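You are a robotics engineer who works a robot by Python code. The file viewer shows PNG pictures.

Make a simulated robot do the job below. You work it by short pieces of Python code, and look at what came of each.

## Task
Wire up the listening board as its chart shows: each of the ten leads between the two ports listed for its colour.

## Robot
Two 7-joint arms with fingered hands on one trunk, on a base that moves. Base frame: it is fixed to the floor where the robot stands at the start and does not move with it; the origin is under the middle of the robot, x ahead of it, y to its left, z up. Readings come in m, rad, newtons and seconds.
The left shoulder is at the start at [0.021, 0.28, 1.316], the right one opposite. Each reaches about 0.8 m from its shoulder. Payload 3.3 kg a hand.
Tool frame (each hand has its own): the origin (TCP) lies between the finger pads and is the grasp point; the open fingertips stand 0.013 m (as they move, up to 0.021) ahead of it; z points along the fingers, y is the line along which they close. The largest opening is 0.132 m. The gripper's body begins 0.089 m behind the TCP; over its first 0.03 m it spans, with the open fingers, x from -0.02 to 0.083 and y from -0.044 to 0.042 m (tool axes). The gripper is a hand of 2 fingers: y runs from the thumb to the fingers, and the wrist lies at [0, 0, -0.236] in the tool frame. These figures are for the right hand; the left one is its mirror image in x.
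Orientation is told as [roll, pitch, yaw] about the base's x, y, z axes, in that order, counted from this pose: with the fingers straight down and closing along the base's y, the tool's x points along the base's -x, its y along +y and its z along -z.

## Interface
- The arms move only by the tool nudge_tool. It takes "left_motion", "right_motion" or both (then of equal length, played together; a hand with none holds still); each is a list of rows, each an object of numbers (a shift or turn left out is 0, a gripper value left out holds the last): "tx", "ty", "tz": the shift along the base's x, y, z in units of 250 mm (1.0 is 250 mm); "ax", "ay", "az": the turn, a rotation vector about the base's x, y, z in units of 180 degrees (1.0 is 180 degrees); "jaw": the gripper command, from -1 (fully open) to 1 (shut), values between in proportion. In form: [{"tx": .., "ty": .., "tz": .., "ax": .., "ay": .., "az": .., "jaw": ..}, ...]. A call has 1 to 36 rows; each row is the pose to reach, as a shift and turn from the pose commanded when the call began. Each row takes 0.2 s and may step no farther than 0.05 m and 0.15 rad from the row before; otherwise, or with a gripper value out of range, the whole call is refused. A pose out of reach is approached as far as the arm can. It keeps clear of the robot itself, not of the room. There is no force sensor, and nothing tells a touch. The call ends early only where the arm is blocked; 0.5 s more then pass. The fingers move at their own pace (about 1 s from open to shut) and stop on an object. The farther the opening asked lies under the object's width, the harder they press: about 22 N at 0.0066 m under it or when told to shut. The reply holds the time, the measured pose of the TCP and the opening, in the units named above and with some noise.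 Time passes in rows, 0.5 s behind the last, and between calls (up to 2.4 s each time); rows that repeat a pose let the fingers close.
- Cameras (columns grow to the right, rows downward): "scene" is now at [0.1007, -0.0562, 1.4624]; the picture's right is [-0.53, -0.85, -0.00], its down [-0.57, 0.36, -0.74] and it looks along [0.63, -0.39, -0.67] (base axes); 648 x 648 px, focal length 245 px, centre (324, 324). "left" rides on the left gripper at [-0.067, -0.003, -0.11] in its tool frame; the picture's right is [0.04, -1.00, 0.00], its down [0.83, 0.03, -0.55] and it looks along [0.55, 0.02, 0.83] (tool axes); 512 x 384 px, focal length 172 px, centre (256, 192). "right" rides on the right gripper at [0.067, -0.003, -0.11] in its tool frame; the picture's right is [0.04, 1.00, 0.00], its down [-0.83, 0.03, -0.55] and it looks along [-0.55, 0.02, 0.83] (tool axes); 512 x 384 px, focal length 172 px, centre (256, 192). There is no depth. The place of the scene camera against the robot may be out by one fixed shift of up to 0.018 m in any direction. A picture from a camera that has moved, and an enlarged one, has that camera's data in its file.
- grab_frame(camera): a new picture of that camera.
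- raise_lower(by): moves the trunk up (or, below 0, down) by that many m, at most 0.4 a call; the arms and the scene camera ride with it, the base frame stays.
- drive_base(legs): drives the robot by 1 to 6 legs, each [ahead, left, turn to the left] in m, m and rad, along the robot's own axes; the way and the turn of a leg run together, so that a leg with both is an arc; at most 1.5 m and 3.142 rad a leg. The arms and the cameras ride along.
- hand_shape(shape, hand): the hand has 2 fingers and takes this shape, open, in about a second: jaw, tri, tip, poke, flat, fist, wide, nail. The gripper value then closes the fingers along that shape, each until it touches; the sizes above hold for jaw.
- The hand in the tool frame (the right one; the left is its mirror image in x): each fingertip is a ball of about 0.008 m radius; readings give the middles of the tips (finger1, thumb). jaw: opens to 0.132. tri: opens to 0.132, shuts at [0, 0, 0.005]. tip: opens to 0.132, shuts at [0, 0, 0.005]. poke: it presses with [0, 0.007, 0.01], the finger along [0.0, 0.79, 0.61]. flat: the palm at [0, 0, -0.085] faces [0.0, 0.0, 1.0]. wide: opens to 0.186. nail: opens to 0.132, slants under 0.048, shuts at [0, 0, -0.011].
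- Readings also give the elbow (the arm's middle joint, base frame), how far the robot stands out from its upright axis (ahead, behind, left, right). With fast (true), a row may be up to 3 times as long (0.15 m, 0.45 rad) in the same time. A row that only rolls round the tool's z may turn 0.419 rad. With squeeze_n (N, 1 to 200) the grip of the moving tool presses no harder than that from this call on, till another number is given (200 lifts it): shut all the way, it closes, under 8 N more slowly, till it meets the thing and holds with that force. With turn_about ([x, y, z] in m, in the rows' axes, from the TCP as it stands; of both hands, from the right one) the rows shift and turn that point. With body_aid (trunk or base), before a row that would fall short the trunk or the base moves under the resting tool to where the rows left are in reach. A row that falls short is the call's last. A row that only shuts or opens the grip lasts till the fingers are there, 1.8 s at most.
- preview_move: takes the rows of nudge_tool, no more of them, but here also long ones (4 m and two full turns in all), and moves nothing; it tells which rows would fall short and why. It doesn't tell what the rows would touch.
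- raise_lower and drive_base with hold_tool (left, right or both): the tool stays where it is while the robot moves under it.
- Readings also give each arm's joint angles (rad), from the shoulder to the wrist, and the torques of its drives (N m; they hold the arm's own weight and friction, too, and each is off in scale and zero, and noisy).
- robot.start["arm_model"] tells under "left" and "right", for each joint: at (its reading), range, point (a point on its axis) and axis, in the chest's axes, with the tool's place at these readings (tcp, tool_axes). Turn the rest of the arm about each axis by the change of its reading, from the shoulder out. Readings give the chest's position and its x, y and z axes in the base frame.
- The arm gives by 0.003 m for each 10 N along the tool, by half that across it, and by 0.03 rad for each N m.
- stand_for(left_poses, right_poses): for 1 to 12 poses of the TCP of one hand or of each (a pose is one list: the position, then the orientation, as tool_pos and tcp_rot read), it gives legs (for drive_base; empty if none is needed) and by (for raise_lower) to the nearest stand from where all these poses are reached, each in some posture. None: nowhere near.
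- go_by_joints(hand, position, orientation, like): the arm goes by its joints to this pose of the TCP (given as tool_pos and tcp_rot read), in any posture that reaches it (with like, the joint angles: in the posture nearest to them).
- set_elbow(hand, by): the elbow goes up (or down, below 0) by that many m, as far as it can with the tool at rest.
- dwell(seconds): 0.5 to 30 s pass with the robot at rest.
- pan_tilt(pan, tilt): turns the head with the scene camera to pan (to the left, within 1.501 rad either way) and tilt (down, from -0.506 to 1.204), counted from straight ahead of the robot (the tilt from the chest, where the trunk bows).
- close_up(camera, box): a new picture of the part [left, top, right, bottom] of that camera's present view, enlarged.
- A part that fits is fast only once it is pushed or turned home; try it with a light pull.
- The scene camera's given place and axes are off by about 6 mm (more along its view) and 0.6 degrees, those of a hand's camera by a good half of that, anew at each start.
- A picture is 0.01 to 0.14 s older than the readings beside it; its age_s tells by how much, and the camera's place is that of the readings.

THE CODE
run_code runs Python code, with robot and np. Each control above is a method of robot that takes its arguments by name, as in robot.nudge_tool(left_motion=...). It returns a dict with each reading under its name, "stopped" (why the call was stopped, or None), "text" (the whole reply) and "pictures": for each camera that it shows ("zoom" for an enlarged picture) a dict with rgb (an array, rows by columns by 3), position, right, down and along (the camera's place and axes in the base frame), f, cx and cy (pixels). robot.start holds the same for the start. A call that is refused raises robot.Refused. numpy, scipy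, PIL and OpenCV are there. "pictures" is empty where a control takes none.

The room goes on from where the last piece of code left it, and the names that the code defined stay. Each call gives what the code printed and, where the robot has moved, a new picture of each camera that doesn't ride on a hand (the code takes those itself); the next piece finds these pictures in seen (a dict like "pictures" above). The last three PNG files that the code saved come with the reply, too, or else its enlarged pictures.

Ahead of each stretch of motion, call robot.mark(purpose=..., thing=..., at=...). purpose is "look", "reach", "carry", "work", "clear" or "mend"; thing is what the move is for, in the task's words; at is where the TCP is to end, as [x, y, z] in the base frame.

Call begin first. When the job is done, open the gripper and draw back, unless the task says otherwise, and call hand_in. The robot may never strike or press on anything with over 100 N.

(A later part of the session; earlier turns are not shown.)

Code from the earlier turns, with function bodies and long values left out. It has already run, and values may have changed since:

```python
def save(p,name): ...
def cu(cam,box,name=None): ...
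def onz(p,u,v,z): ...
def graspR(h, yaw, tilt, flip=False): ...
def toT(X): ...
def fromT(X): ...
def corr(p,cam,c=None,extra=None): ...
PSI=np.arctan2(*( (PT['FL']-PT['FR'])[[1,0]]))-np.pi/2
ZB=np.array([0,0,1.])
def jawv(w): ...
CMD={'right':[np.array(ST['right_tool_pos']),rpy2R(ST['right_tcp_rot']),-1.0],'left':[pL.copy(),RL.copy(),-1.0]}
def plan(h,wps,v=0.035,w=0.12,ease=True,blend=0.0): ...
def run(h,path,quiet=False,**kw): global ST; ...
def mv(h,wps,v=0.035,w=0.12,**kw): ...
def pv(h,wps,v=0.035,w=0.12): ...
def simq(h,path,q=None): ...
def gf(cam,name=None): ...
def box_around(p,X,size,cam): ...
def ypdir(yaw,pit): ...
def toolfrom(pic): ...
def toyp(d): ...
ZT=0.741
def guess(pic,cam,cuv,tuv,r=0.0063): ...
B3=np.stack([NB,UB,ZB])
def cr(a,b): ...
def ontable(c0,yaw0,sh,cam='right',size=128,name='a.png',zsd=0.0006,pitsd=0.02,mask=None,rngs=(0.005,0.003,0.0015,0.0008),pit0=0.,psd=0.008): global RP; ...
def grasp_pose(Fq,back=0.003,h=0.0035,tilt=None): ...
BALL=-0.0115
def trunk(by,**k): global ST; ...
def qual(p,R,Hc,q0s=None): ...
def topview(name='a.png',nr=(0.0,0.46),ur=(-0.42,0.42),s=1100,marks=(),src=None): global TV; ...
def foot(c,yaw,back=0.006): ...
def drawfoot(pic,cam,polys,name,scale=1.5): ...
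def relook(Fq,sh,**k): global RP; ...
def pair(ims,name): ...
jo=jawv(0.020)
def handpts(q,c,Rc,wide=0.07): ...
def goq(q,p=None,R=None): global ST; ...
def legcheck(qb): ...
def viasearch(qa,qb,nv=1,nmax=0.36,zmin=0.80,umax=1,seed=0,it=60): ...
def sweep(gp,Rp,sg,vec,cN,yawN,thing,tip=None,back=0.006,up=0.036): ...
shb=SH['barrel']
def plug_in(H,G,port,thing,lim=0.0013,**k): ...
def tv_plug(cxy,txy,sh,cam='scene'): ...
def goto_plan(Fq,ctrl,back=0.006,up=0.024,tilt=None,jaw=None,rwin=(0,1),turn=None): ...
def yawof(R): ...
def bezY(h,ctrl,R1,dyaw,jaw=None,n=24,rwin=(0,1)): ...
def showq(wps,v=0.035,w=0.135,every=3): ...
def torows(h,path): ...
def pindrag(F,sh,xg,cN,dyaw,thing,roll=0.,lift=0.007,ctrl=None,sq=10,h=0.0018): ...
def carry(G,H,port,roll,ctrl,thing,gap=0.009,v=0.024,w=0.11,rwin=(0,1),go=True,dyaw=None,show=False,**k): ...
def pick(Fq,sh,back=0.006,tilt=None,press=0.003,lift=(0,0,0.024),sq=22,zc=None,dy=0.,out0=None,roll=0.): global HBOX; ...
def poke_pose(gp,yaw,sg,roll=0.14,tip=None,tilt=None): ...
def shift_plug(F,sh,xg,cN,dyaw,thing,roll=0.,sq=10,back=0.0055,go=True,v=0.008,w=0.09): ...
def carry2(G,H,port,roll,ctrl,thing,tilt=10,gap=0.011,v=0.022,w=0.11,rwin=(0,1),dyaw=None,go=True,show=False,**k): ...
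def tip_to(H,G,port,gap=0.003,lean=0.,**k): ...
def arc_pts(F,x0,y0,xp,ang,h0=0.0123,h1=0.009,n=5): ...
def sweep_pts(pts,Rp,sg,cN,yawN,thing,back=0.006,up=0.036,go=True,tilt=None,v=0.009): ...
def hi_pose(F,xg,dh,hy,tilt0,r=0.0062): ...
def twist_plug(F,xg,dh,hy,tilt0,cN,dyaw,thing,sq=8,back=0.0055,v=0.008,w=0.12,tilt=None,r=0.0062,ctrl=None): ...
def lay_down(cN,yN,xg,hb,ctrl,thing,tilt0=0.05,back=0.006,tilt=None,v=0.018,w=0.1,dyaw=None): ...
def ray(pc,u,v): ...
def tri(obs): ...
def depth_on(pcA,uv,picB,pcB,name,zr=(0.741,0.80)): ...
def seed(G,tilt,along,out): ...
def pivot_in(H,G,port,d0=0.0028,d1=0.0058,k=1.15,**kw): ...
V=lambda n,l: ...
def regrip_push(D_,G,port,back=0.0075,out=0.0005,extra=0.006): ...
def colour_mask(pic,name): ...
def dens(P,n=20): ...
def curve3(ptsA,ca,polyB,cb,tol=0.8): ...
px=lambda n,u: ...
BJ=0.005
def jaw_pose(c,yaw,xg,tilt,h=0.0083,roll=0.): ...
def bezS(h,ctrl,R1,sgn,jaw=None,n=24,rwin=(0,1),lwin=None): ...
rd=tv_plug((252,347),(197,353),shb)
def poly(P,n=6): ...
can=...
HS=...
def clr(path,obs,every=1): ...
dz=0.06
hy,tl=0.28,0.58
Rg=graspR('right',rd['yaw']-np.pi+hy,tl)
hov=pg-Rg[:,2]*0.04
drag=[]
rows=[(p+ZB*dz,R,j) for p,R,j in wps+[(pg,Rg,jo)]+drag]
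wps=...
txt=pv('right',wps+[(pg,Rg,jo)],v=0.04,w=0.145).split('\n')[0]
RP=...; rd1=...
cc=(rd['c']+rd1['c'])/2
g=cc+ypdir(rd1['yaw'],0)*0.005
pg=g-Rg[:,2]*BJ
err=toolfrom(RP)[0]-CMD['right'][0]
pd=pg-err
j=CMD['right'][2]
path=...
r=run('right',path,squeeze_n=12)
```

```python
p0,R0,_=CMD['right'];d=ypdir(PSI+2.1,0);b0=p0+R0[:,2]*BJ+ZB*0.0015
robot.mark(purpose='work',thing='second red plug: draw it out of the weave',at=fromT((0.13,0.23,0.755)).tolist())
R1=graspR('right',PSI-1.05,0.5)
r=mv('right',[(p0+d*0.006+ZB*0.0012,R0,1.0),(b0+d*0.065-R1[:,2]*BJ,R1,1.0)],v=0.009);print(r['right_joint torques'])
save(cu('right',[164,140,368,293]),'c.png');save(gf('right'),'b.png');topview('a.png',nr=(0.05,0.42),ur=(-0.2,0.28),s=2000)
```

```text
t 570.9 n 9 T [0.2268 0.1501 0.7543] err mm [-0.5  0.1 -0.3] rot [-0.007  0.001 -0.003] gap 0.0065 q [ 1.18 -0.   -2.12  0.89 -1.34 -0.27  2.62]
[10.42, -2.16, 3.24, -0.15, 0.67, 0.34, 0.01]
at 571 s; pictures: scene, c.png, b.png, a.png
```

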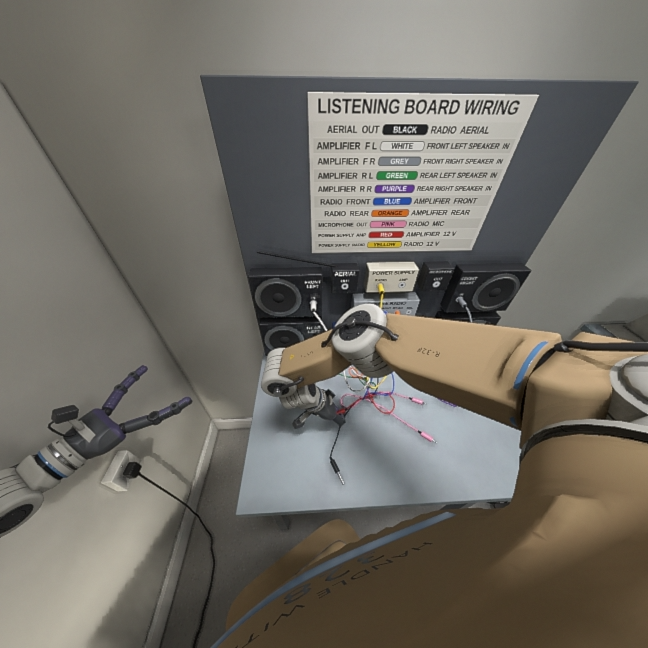

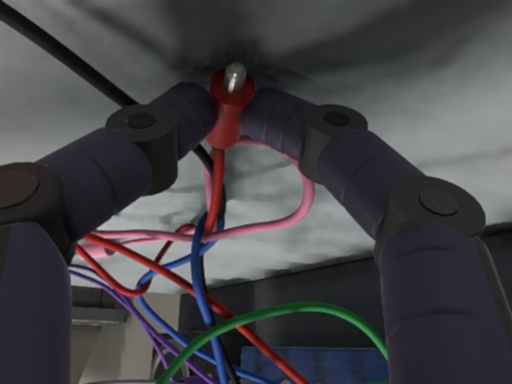

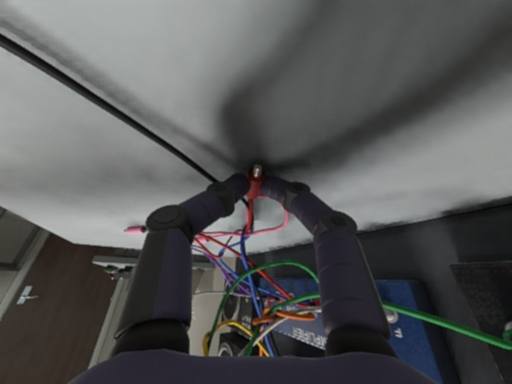

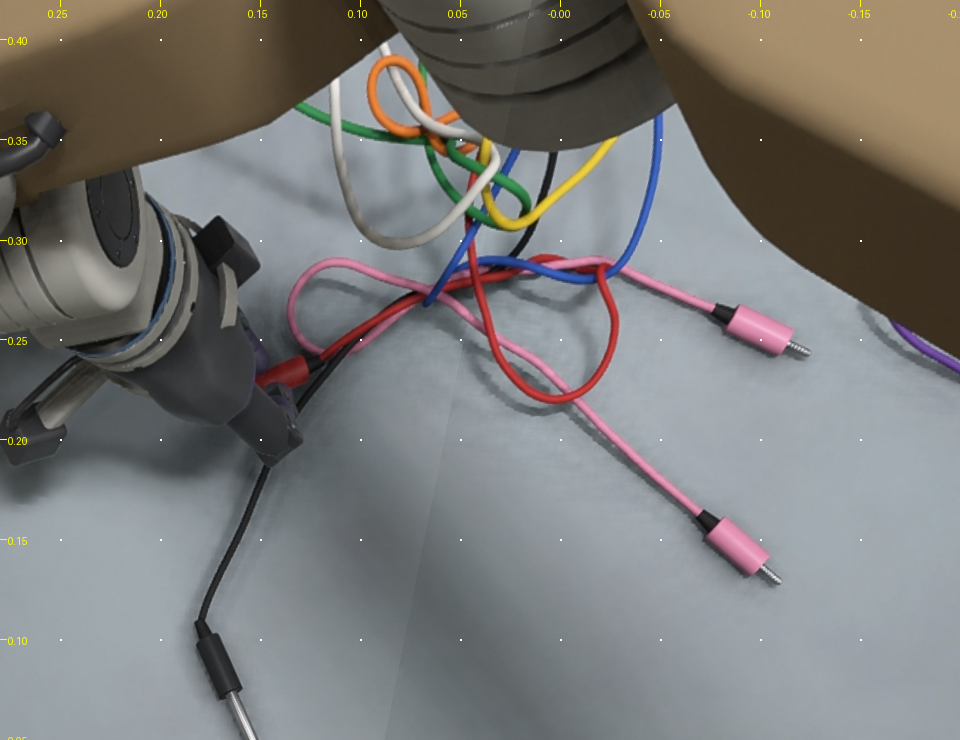

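```python
def dragto(cT,yw,tl,v=0.008,dz=0.):
    p0,R0,_=CMD['right'];b0=p0+R0[:,2]*BJ;R1=graspR('right',PSI+yw,tl);b=fromT((*cT,b0[2]+dz))
    r=mv('right',[(b-R1[:,2]*BJ,R1,1.0)],v=v);print(r['right_joint torques']);return r
r=dragto((0.20,0.19),-1.0,0.45)
save(cu('right',[164,140,368,293]),'c.png');save(gf('right'),'b.png');topview('a.png',nr=(0.02,0.42),ur=(-0.15,0.33),s=2000)
```

```text
t 573.1 n 8 T [0.1991 0.1924 0.7552] err mm [0.5 0.4 0.5] rot [-0.005 -0.002 -0.006] gap 0.0062 q [ 1.17 -0.08 -2.08  0.88 -1.35 -0.28  2.63]
[9.36, -2.41, 3.35, 0.28, 0.84, 0.41, 0.05]
at 574 s; pictures: scene, c.png, b.png, a.png
```

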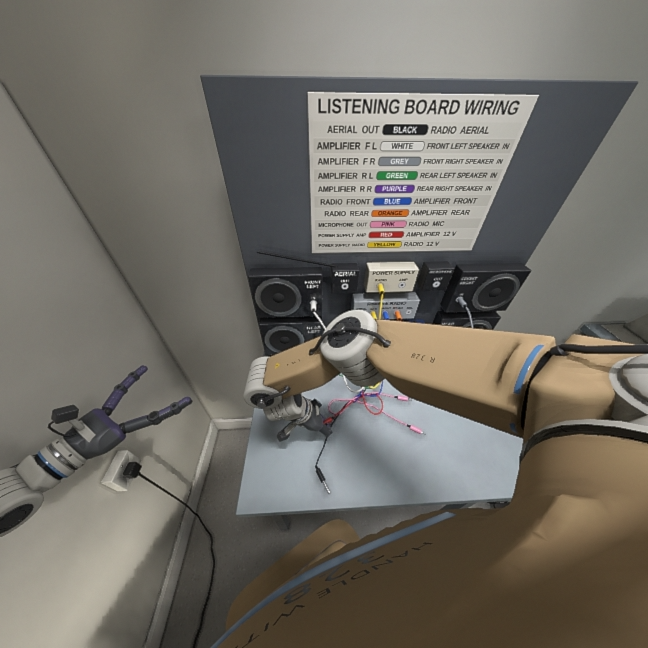

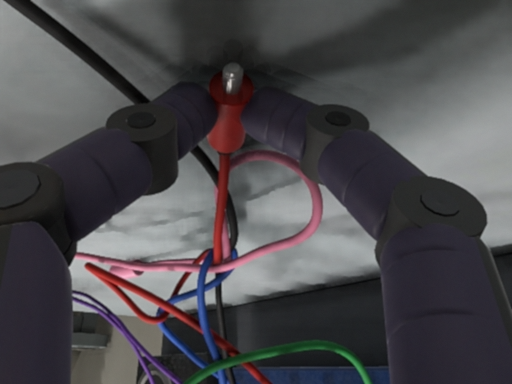

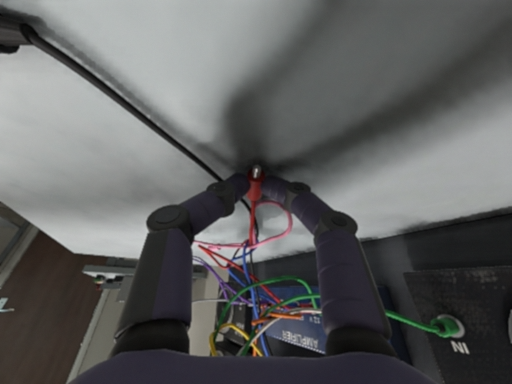

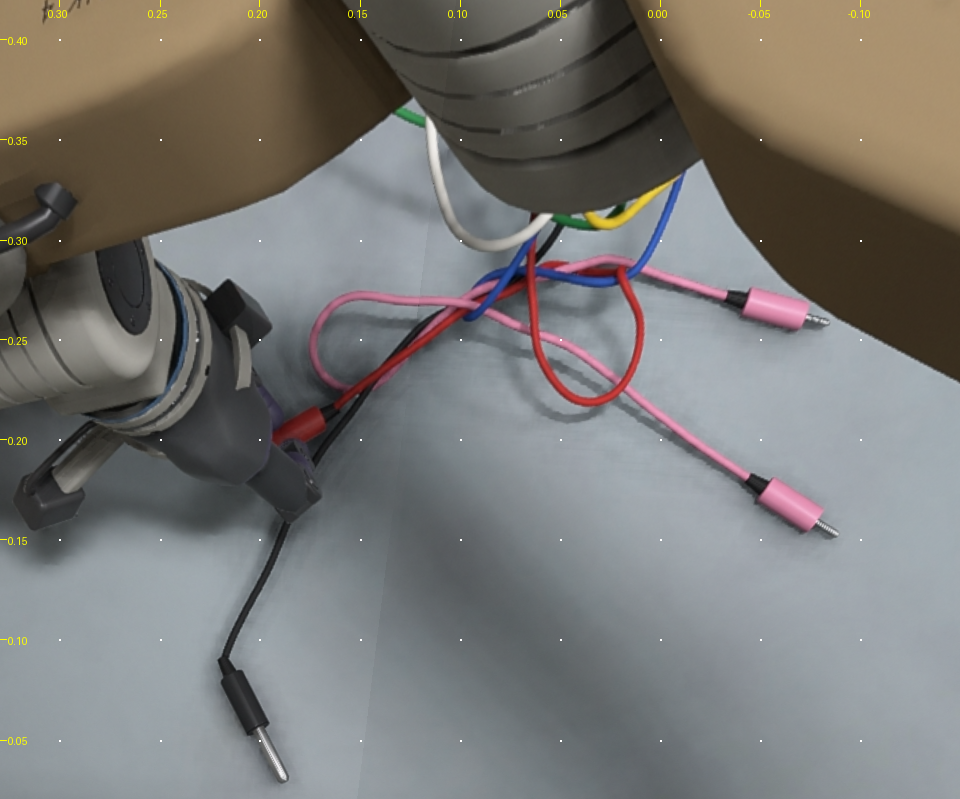

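```python
r=dragto((0.178,0.217),-0.95,0.36)
save(cu('right',[164,140,368,293]),'c.png');topview('a.png',nr=(0.0,0.40),ur=(-0.15,0.33),s=2000)
Zl=cu('left',box_around(corr(gf('left'),'left'),fromT((0.29,0.05,0.80)),110,'left'));save(Zl,'b.png')
```

```text
t 575.2 n 6 T [0.1767 0.2168 0.7554] err mm [-0.9 -1.4  0.5] rot [-0.006 -0.003 -0.001] gap 0.0062 q [ 1.2  -0.07 -2.07  1.01 -1.31 -0.27  2.66]
[10.34, -2.05, 3.91, 0.69, 0.93, 0.26, 0.07]
at 576 s; pictures: scene, c.png, a.png, b.png
```

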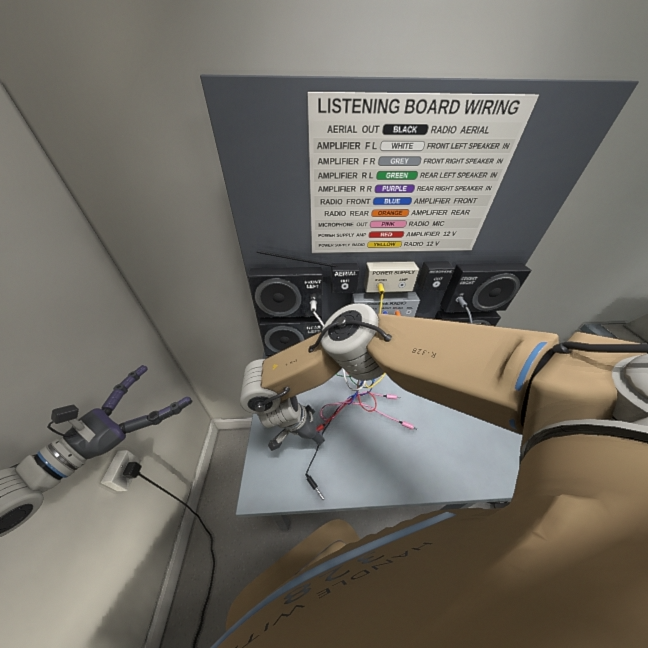

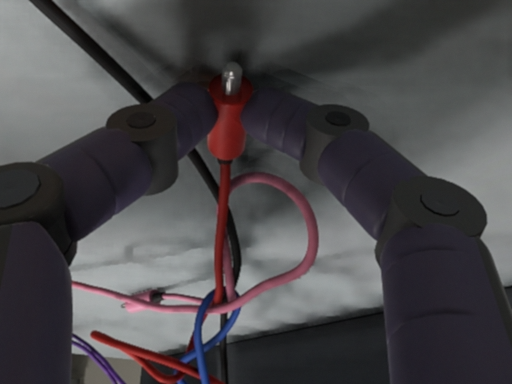

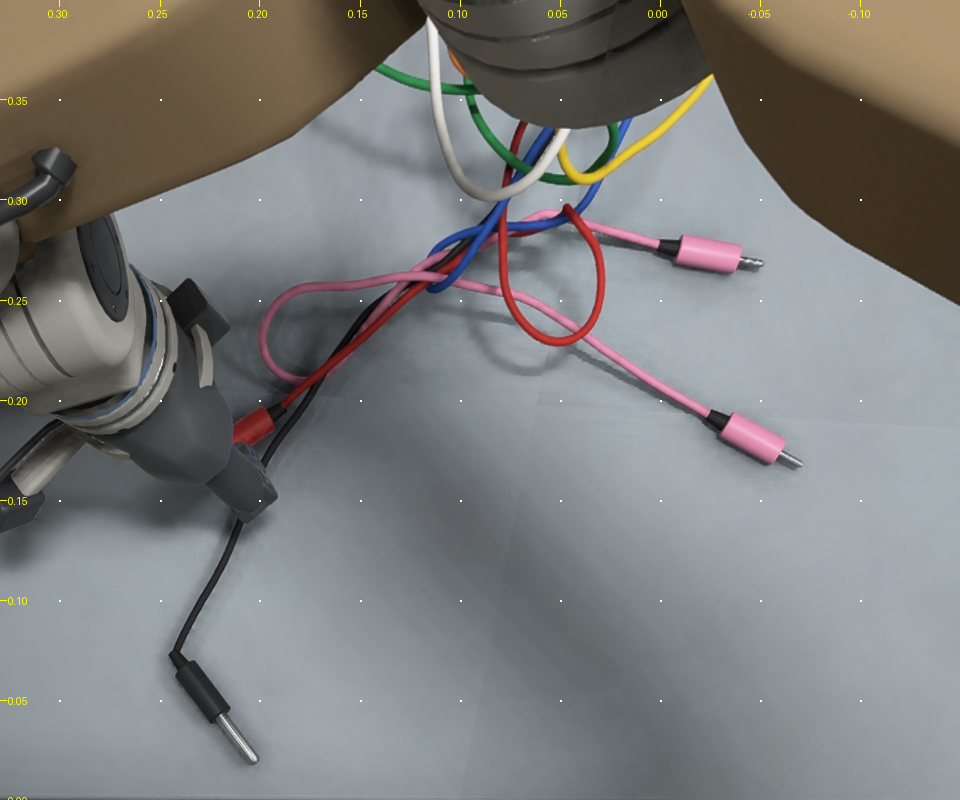

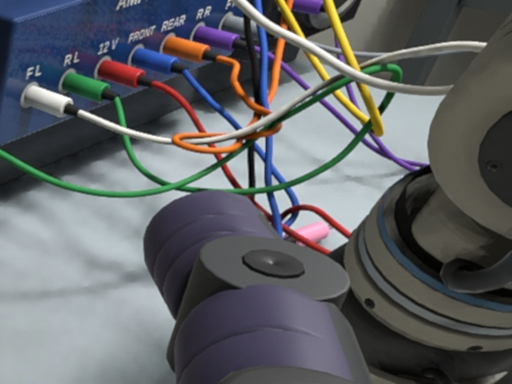

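```python
b0=CMD['right'][0]+CMD['right'][1][:,2]*BJ
rows=[]
for cT,yw,t_ in [((0.155,0.25),-0.93,0.25),((0.13,0.285),-0.92,0.13),((0.105,0.32),-0.92,0.05)]:
    R=graspR('right',PSI+yw,t_);rows.append((fromT((*cT,b0[2]))-R[:,2]*BJ,R,1.0))
txt=robot.preview_move(right_motion=torows('right',rows))['text'];print(txt)
r=dragto((0.155,0.25),-0.93,0.25)
save(cu('right',[164,140,368,293]),'c.png');topview('a.png',nr=(-0.02,0.40),ur=(-0.15,0.33),s=2000)
```

```text
every row is in reach
right fingertips at the last pose, as now bent (base frame): [[0.544, -0.076, 0.749], [0.522, -0.082, 0.749]]
t 577.2 n 6 T [0.1531 0.2521 0.7548] err mm [-0.6  1.5 -0.3] rot [-0.003 -0.002  0.002] gap 0.0001 q [ 1.2  -0.06 -2.01  1.05 -1.25 -0.26  2.64]
[11.56, -0.24, 3.1, 0.22, -0.11, -0.18, 0.08]
at 577 s; pictures: scene, c.png, a.png
```

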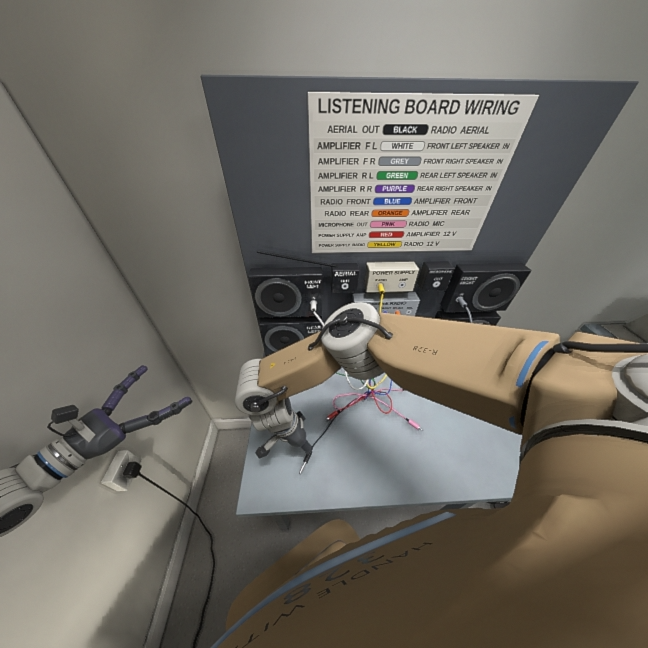

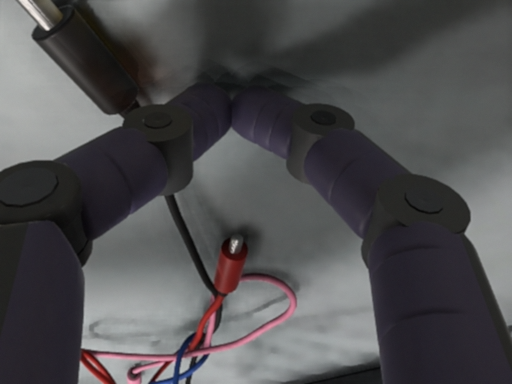

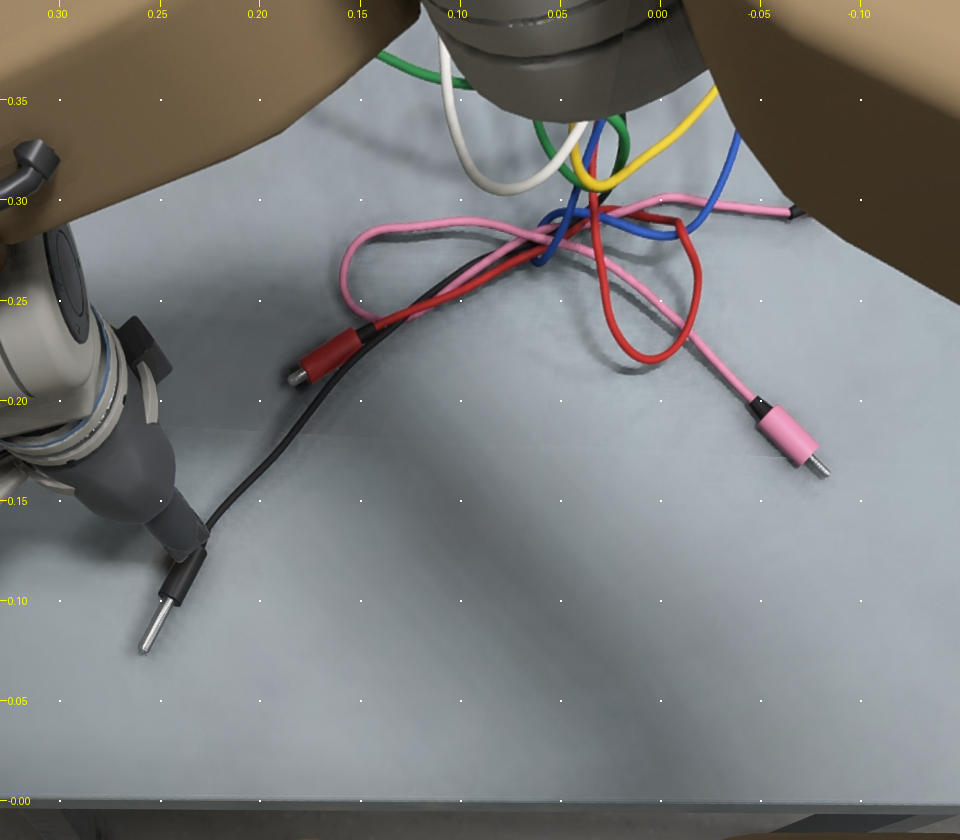

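```python
rd=tv_plug((331,356),(292,381),shb)
p0,R0,_=CMD['right'];b0=p0+R0[:,2]*BJ;zb=b0[2]-0.0005
Bp=lambda n,u,dz=0.:fromT((n,u,zb+dz))-R0[:,2]*BJ
sw=[(Bp(0.175,0.225,0.002),R0,1.0,0.014),(Bp(0.186,0.203),R0,1.0,0.012),(Bp(0.178,0.18),R0,1.0,0.012),(Bp(0.15,0.115),R0,1.0,0.012),(Bp(0.152,0.12,0.025),R0,1.0,0.016)]
path=plan('right',sw);clr(path,can);print(robot.preview_move(right_motion=torows('right',path))['text'].split('\n')[0])
for tl in (-0.25,-0.35,-0.45):
    p,R=grasp_pose(rd,back=0.005,h=0.0016,tilt=tl);print(tl,end=' ');clr([(p-R[:,2]*s+ypdir(rd['yaw'],0)*a,R,0) for s,a in((0.02,0.04),(0.02,0.02),(0.02,0.),(0,0))],can)
    for Hc in (1.277,):
        q,m=qual(p,R,Hc,q0s=([1.0,0.3,-1.7,1.0,-0.9,-0.1,-0.8],));print('  ',Hc,np.round(q,2),round(m,2))
```

```text
plug T [0.2215 0.1648 0.7473] yaw-board 2.150 pit -0.022 inl 39 50 51
127(10) 114(10) 100(10) 89(10) 78(10) 72(10) 66(10) 60(10) 55(10) 50(10) 46(10) 43(10) 41(10) 38(10) 38(10)
every row is in reach
-0.25 21(15) 9(15) 8(15) 15(15)
   1.277 [ 1.03  0.3  -1.63  1.04 -1.26 -0.54 -0.9 ] 0.2
-0.35 30(15) 14(15) 4(15) 22(15)
   1.277 [ 1.02  0.2  -1.62  0.93 -1.33 -0.62 -0.87] 0.14
-0.45 42(15) 24(15) 9(15) 21(15)
   1.277 [ 0.98  0.11 -1.57  0.78 -1.37 -0.74 -0.91] 0.09
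at 577 s; pictures: scene, 1444_zoom.png
```

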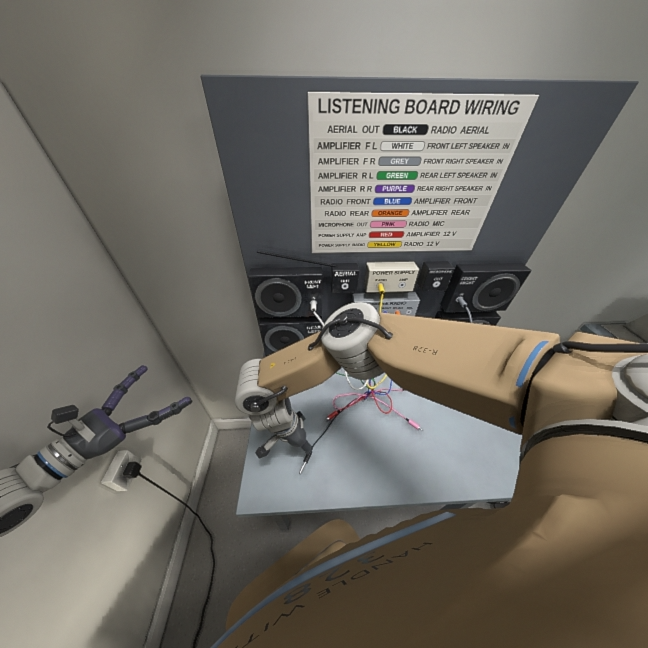

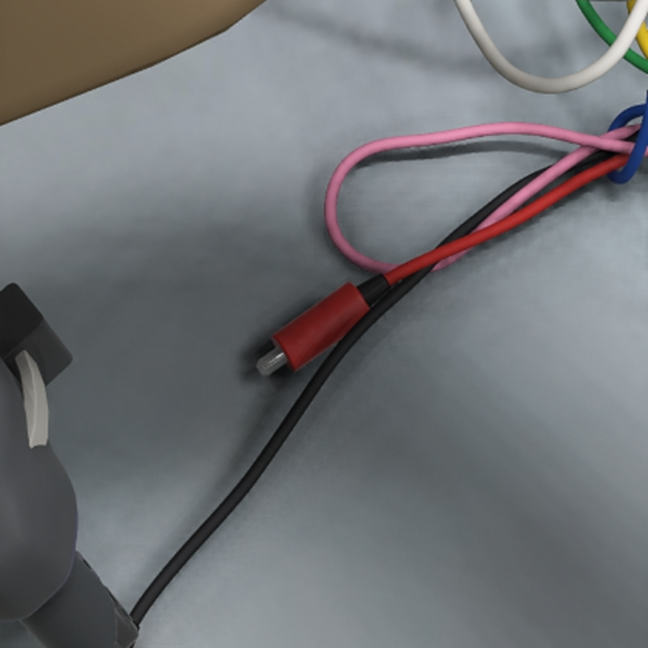

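```python
robot.mark(purpose='mend',thing='black lead: sweep it away from the red plug',at=sw[-2][0].tolist())
r=run('right',path)
save(gf('right'),'b.png');topview('a.png',nr=(-0.02,0.40),ur=(-0.15,0.33),s=2000)
```

```text
t 580.9 n 15 T [0.151  0.1215 0.779 ] err mm [-0.1  0.5 -0.6] rot [-0.002 -0.003  0.002] gap 0.0001 q [ 1.26  0.39 -2.03  1.73 -1.3  -0.48  2.85]
at 582 s; pictures: scene, b.png, a.png
```

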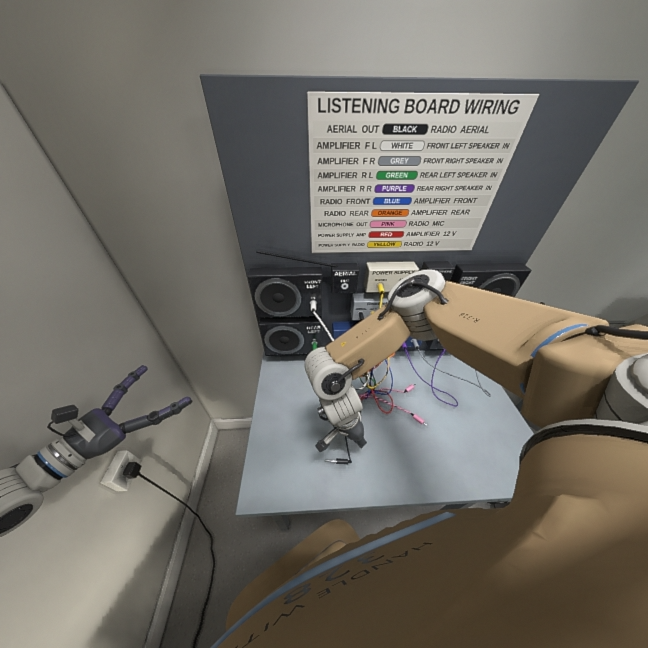

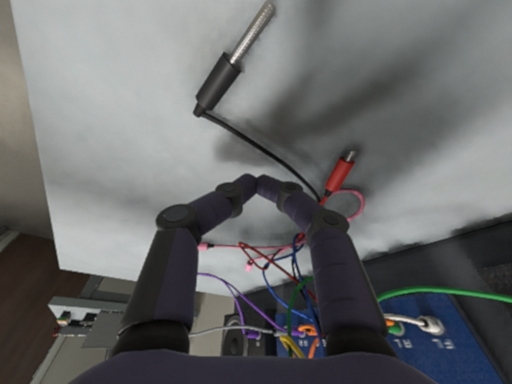

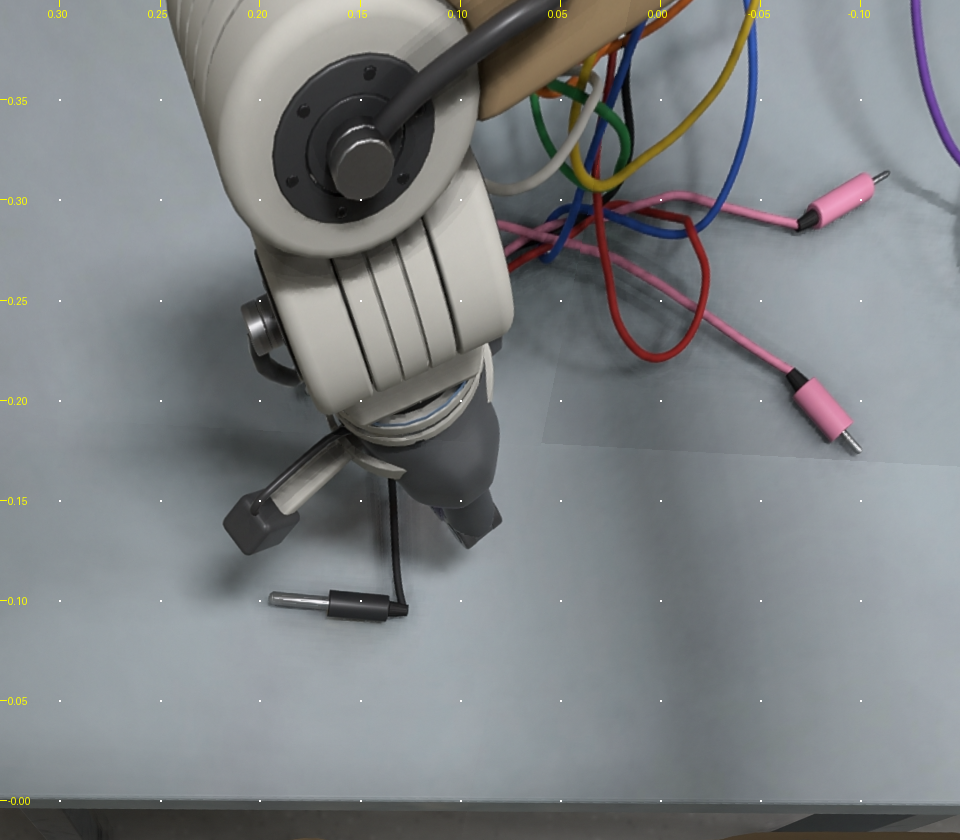

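```python
RP=gf('right');c,yw=guess(RP,'right',(338,176),(352,153));rd=ontable(c,yw,shb,size=80,name=None,zsd=0.0004,pitsd=0.02,rngs=(0.004,0.002,0.001))
Z=cu('right',[270,120,430,240]);drawfoot(Z,'right',[foot(rd['c'],rd['yaw'],0.004)],'a.png')
pc=corr(RP,'right');d=ypdir(rd['yaw'],0);y=cr(ZB,d)
for uv in [(318,197),(305,184),(290,170),(270,155),(345,191),(360,195),(362,210)]:
    X=onz(pc,*uv,ZT+0.003);print(uv,np.round(toT(X),3),'along %.0f lat %.0f'%((X-rd['c'])@d*1000,(X-rd['c'])@y*1000))
```

```text
plug T [0.2158 0.1549 0.7498] yaw-board 2.173 pit -0.015 inl 20 40 51
(318, 197) [0.233 0.122 0.744] along -37 lat 4
(305, 184) [0.207 0.126 0.744] along -19 lat 24
(290, 170) [0.182 0.129 0.744] along -2 lat 42
(270, 155) [0.157 0.13  0.744] along 13 lat 63
(345, 191) [0.247 0.145 0.744] along -26 lat -20
(360, 195) [0.265 0.151 0.744] along -30 lat -39
(362, 210) [0.293 0.139 0.744] along -56 lat -55
at 585 s; pictures: a.png
```

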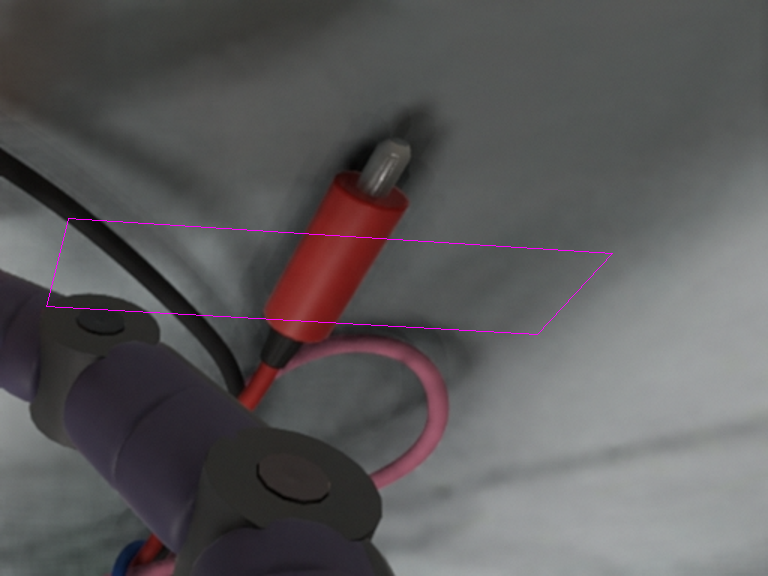

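```python
TL=-0.2
pg,Rg=grasp_pose(dict(c=fromT((0.217,0.153,0.7473)),yaw=rd['yaw']),back=0.004,h=0.0016,tilt=TL);hov=pg+ZB*0.016+ypdir(rd['yaw'],0)*0.006
wps=bezS('right',[fromT((0.135,0.17,0.785)),fromT((0.13,0.25,0.775)),fromT((0.175,0.215,0.757)),hov],Rg,+1,jaw=jo,rwin=(0.0,0.85),n=28)
showq(wps+[(pg,Rg,jo)],0.03,0.145,every=3);print(pv('right',wps+[(pg,Rg,jo)],v=0.03,w=0.145).split('\n')[0])
HS[:6]=[((0,0.018,BALL),0.009),((0,-0.018,BALL),0.009),((0,0.041,-0.0165),0.012),((0,-0.041,-0.0165),0.012),((0,0.061,-0.04),0.014),((0,-0.061,-0.04),0.014)]
clr(plan('right',wps+[(pg,Rg,jo)],0.03,0.145),can)
```

```text
0 [0.15  0.125 0.78 ] [ 1.23  0.39 -1.98  1.7  -1.32 -0.48  2.75] 0.0000 max n 0.203 min z 0.779
3 [0.144 0.149 0.781] [ 1.22  0.32 -1.94  1.64 -1.35 -0.46  2.34] 0.0000 max n 0.175 min z 0.773
6 [0.141 0.174 0.78 ] [ 1.23  0.24 -1.96  1.56 -1.33 -0.41  1.91] 0.0000 max n 0.161 min z 0.767
9 [0.143 0.193 0.777] [ 1.25  0.18 -1.98  1.48 -1.3  -0.37  1.47] 0.0000 max n 0.169 min z 0.761
12 [0.148 0.206 0.773] [ 1.25  0.14 -1.99  1.4  -1.27 -0.33  1.  ] 0.0000 max n 0.198 min z 0.758
15 [0.158 0.21  0.768] [ 1.24  0.14 -1.99  1.33 -1.24 -0.32  0.51] 0.0000 max n 0.223 min z 0.756
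18 [0.172 0.204 0.763] [ 1.23  0.17 -1.98  1.29 -1.22 -0.31  0.02] 0.0000 max n 0.241 min z 0.756
21 [0.189 0.189 0.758] [ 1.22  0.23 -1.96  1.28 -1.19 -0.32 -0.49] 0.0000 max n 0.250 min z 0.757
24 [0.221 0.148 0.738] [ 1.14  0.36 -1.88  1.21 -1.14 -0.37 -0.78] 0.0000 max n 0.278 min z 0.738
24 [0.221 0.148 0.738] [ 1.14  0.36 -1.88  1.21 -1.14 -0.37 -0.78] 0.0000 max n 0.278 min z 0.738
every row is in reach
41(10) 47(10) 54(10) 60(10) 66(10) 72(9) 75(9) 78(9) 80(7) 80(5) 82(5) 83(5) 86(5) 88(5) 90(9) 80(15) 67(15) 56(15) 45(15) 35(15) 26(15) 18(15) 10(15) 13(15) 6(15)
at 585 s; pictures: scene
```

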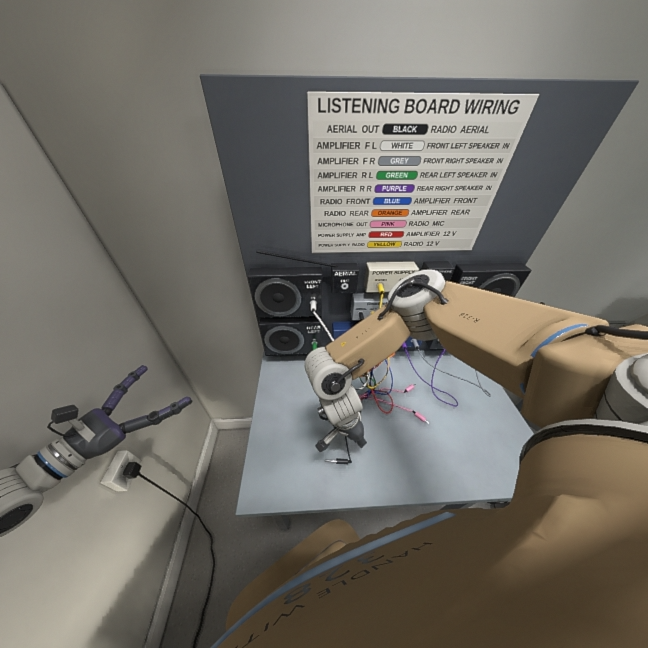

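```python
robot.mark(purpose='reach',thing='second red plug',at=pg.tolist())
ST=robot.hand_shape(shape='nail',hand='right');print(ST['stopped']);CMD['right'][2]=jo
r=mv('right',wps,v=0.03,w=0.145)
rd1=relook(dict(c=fromT((0.217,0.153,0.7473)),yaw=rd['yaw']),shb,name='a.png');save(RP,'b.png')
```

```text
None
t 591.6 n 24 T [0.2167 0.1556 0.7527] err mm [ 0.7  2.8 -0.9] rot [ 0.003  0.006 -0.   ] gap 0.0197 q [ 1.32  0.29 -2.17  1.33 -1.03 -0.2  -0.56]
plug T [0.2159 0.152  0.7508] yaw-board 2.141 pit 0.000 inl 13 42 53
at 592 s; pictures: scene, a.png, b.png
```

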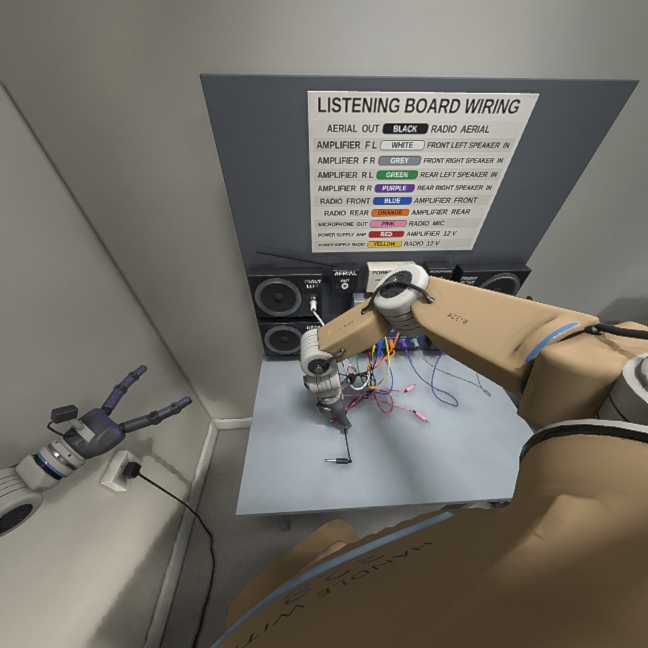

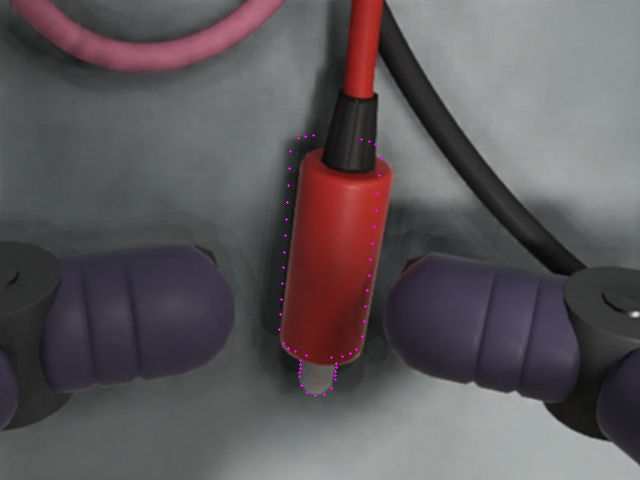

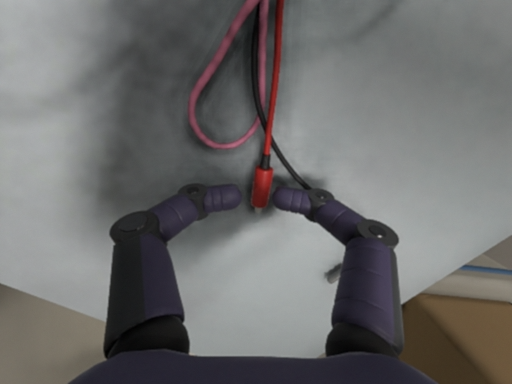

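```python
Z=rd1['z'];pc=corr(Z,'right');s=Z['rgb'].shape[1]/640
a=onz(pc,346.5*s,172*s,ZT+0.0063+0.001);b=onz(pc,322*s,338*s,ZT+0.0063+0.001);print(toT(a),toT(b),np.linalg.norm(a-b))
m=colour_mask(Z,'red');rows=[(y,np.where(m[y])[0].min(),np.where(m[y])[0].max()) for y in range(int(185*s),int(330*s),int(20*s))];print(rows)
yw=toyp((b-a)/np.linalg.norm(b-a))[0];c=(a+b)/2
rd2=ontable(c,yw,shb,size=128,name='a.png',zsd=0.0006,pitsd=0.01,rngs=(0.001,0.0007),psd=0.002)
```

```text
[0.22   0.1422 0.7483] [0.2072 0.1651 0.7483] 0.02618086951421809
[(148, np.int64(243), np.int64(311)), (164, np.int64(241), np.int64(308)), (180, np.int64(240), np.int64(305)), (196, np.int64(240), np.int64(302)), (212, np.int64(241), np.int64(298)), (228, np.int64(244), np.int64(294)), (244, np.int64(241), np.int64(279)), (260, np.int64(239), np.int64(263))]
plug T [0.214  0.1532 0.7494] yaw-board 2.086 pit -0.005 inl 21 48 53
at 592 s; pictures: a.png
```

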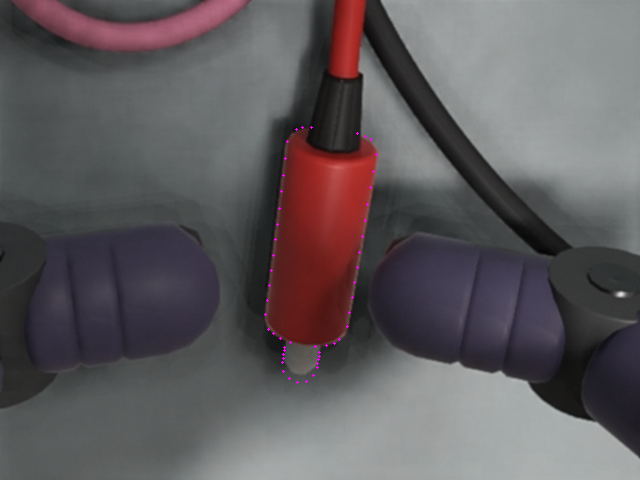

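```python
F=dict(c=rd2['c'].copy(),yaw=rd2['yaw']);F['c'][2]=0.7477
tcp,Rg=grasp_pose(F,back=0.005,h=0.0016,tilt=-0.17);err=toolfrom(RP)[0]-CMD['right'][0];print(np.round(B3@err*1000,1));pd=tcp-err-ZB*0.0028;j=CMD['right'][2]
path=plan('right',[(pd+ZB*0.010,Rg,j,0.007),(pd,Rg,j,0.0045)])+[(pd,Rg,1.0)]*3
r=run('right',path,squeeze_n=22);print(r['right_joint torques'])
save(cu('right',[184,135,328,243]),'c.png')
```

```text
[-0.9  3.5 -1.7]
t 593.8 n 8 T [0.2174 0.143  0.7359] err mm [-1.  -0.2 -1. ] rot [-0.002  0.004  0.001] gap 0.0101 q [ 1.28  0.32 -2.17  1.29 -0.98 -0.19 -0.55]
[12.83, 0.62, 3.1, -0.57, 0.13, -0.45, 0.07]
at 594 s; pictures: scene, c.png
```

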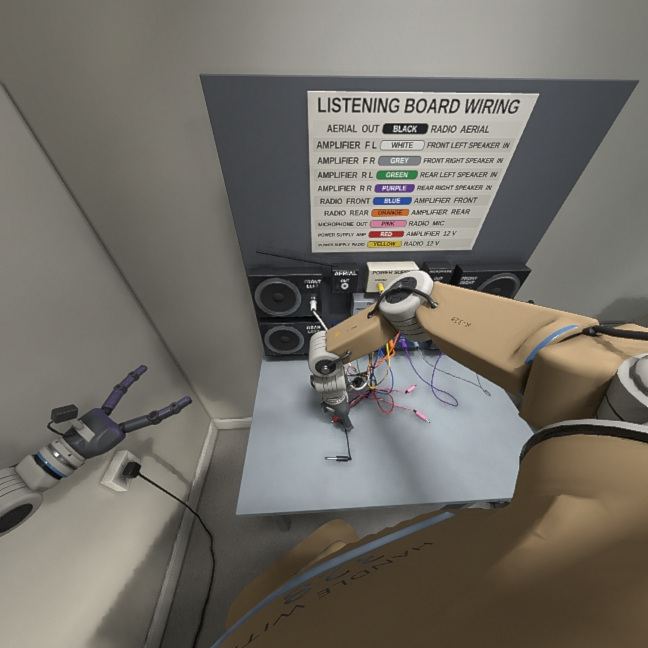

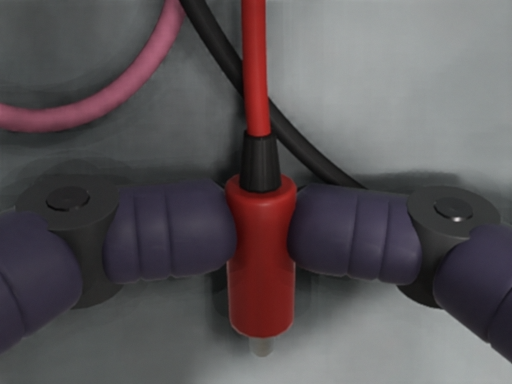

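```python
def pullto(cT,yw,tl,z,v=0.009,via=()):
    R1=graspR('right',PSI+yw,tl);b=fromT((*cT,z))
    r=mv('right',list(via)+[(b-R1[:,2]*BALL,R1,1.0)],v=v);print(r['right_joint torques']);return r
p0,R0,_=CMD['right']
robot.mark(purpose='work',thing='second red plug: draw it out of the weave',at=fromT((0.10,0.31,0.745)).tolist())
r=pullto((0.158,0.228),2.2,-0.12,0.756,via=[(p0+ZB*0.006+ypdir(rd2['yaw'],0)*0.004,R0,1.0,0.005)])
save(cu('right',[184,135,328,243]),'c.png');save(gf('right'),'b.png');topview('a.png',nr=(-0.02,0.40),ur=(-0.15,0.33),s=2000)
```

```text
t 597.0 n 14 T [0.159  0.2275 0.7433] err mm [ 0.4  0.5 -1.3] rot [-0.001  0.003 -0.002] gap 0.0074 q [ 1.25  0.12 -2.1   1.27 -1.04 -0.21 -0.48]
[11.63, -0.97, 4.14, 0.58, 0.21, -0.01, 0.11]
at 598 s; pictures: scene, c.png, b.png, a.png
```

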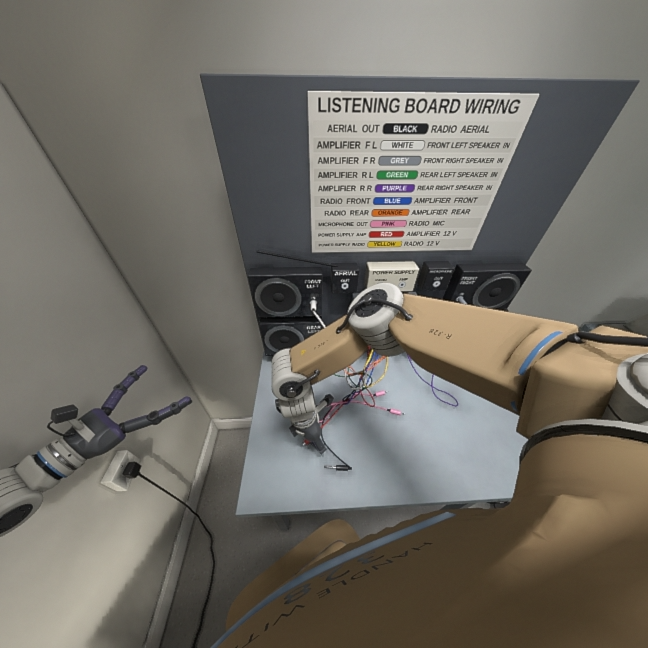

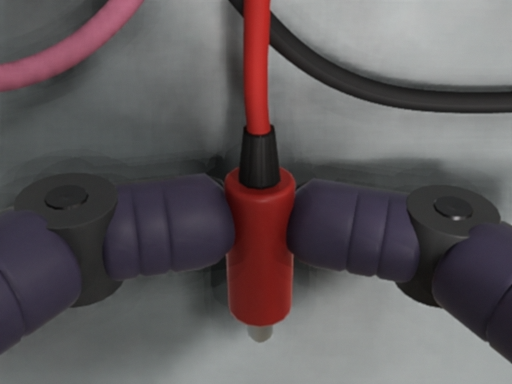

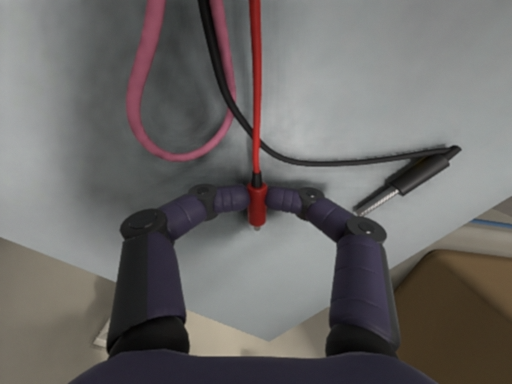

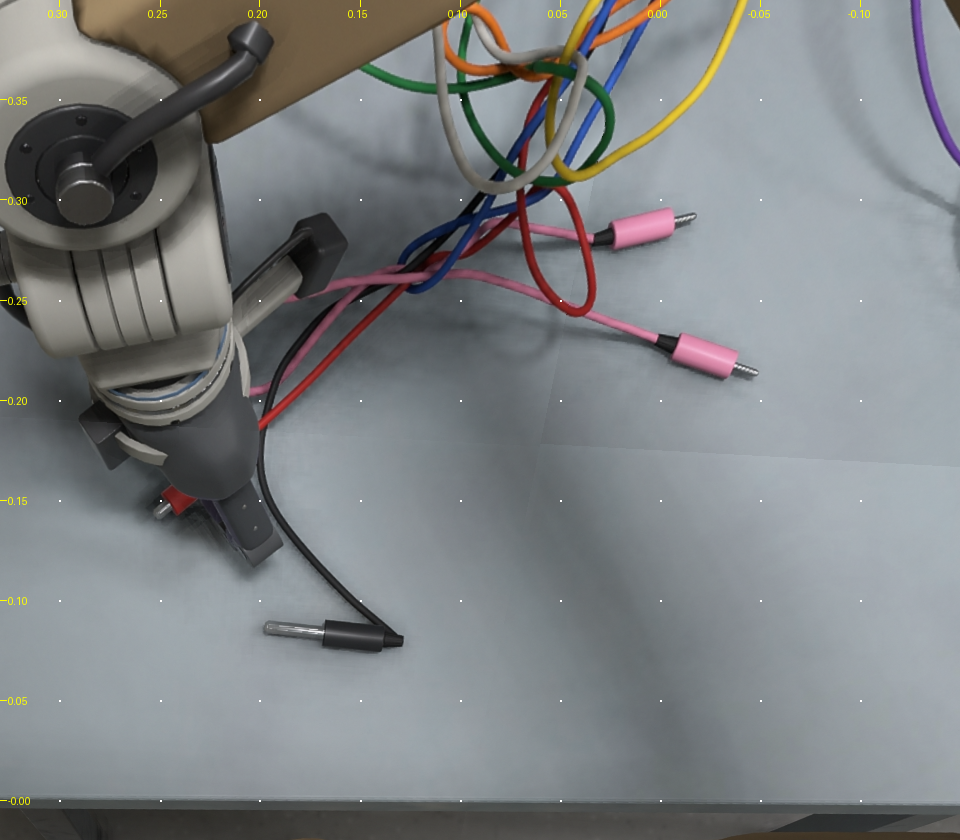

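```python
r=pullto((0.133,0.26),2.22,-0.08,0.756)
save(cu('right',[184,135,328,243]),'c.png');save(gf('right'),'b.png');topview('a.png',nr=(-0.02,0.40),ur=(-0.15,0.33),s=2000)
```

```text
t 600.4 n 6 T [0.1342 0.2592 0.7444] err mm [ 0.6 -0.3 -0.1] rot [-0.002 -0.001  0.002] gap 0.0066 q [ 1.24  0.05 -2.08  1.24 -1.05 -0.2  -0.47]
[11.18, -1.03, 4.51, 0.43, 0.6, 0.19, 0.03]
at 602 s; pictures: scene, c.png, b.png, a.png
```

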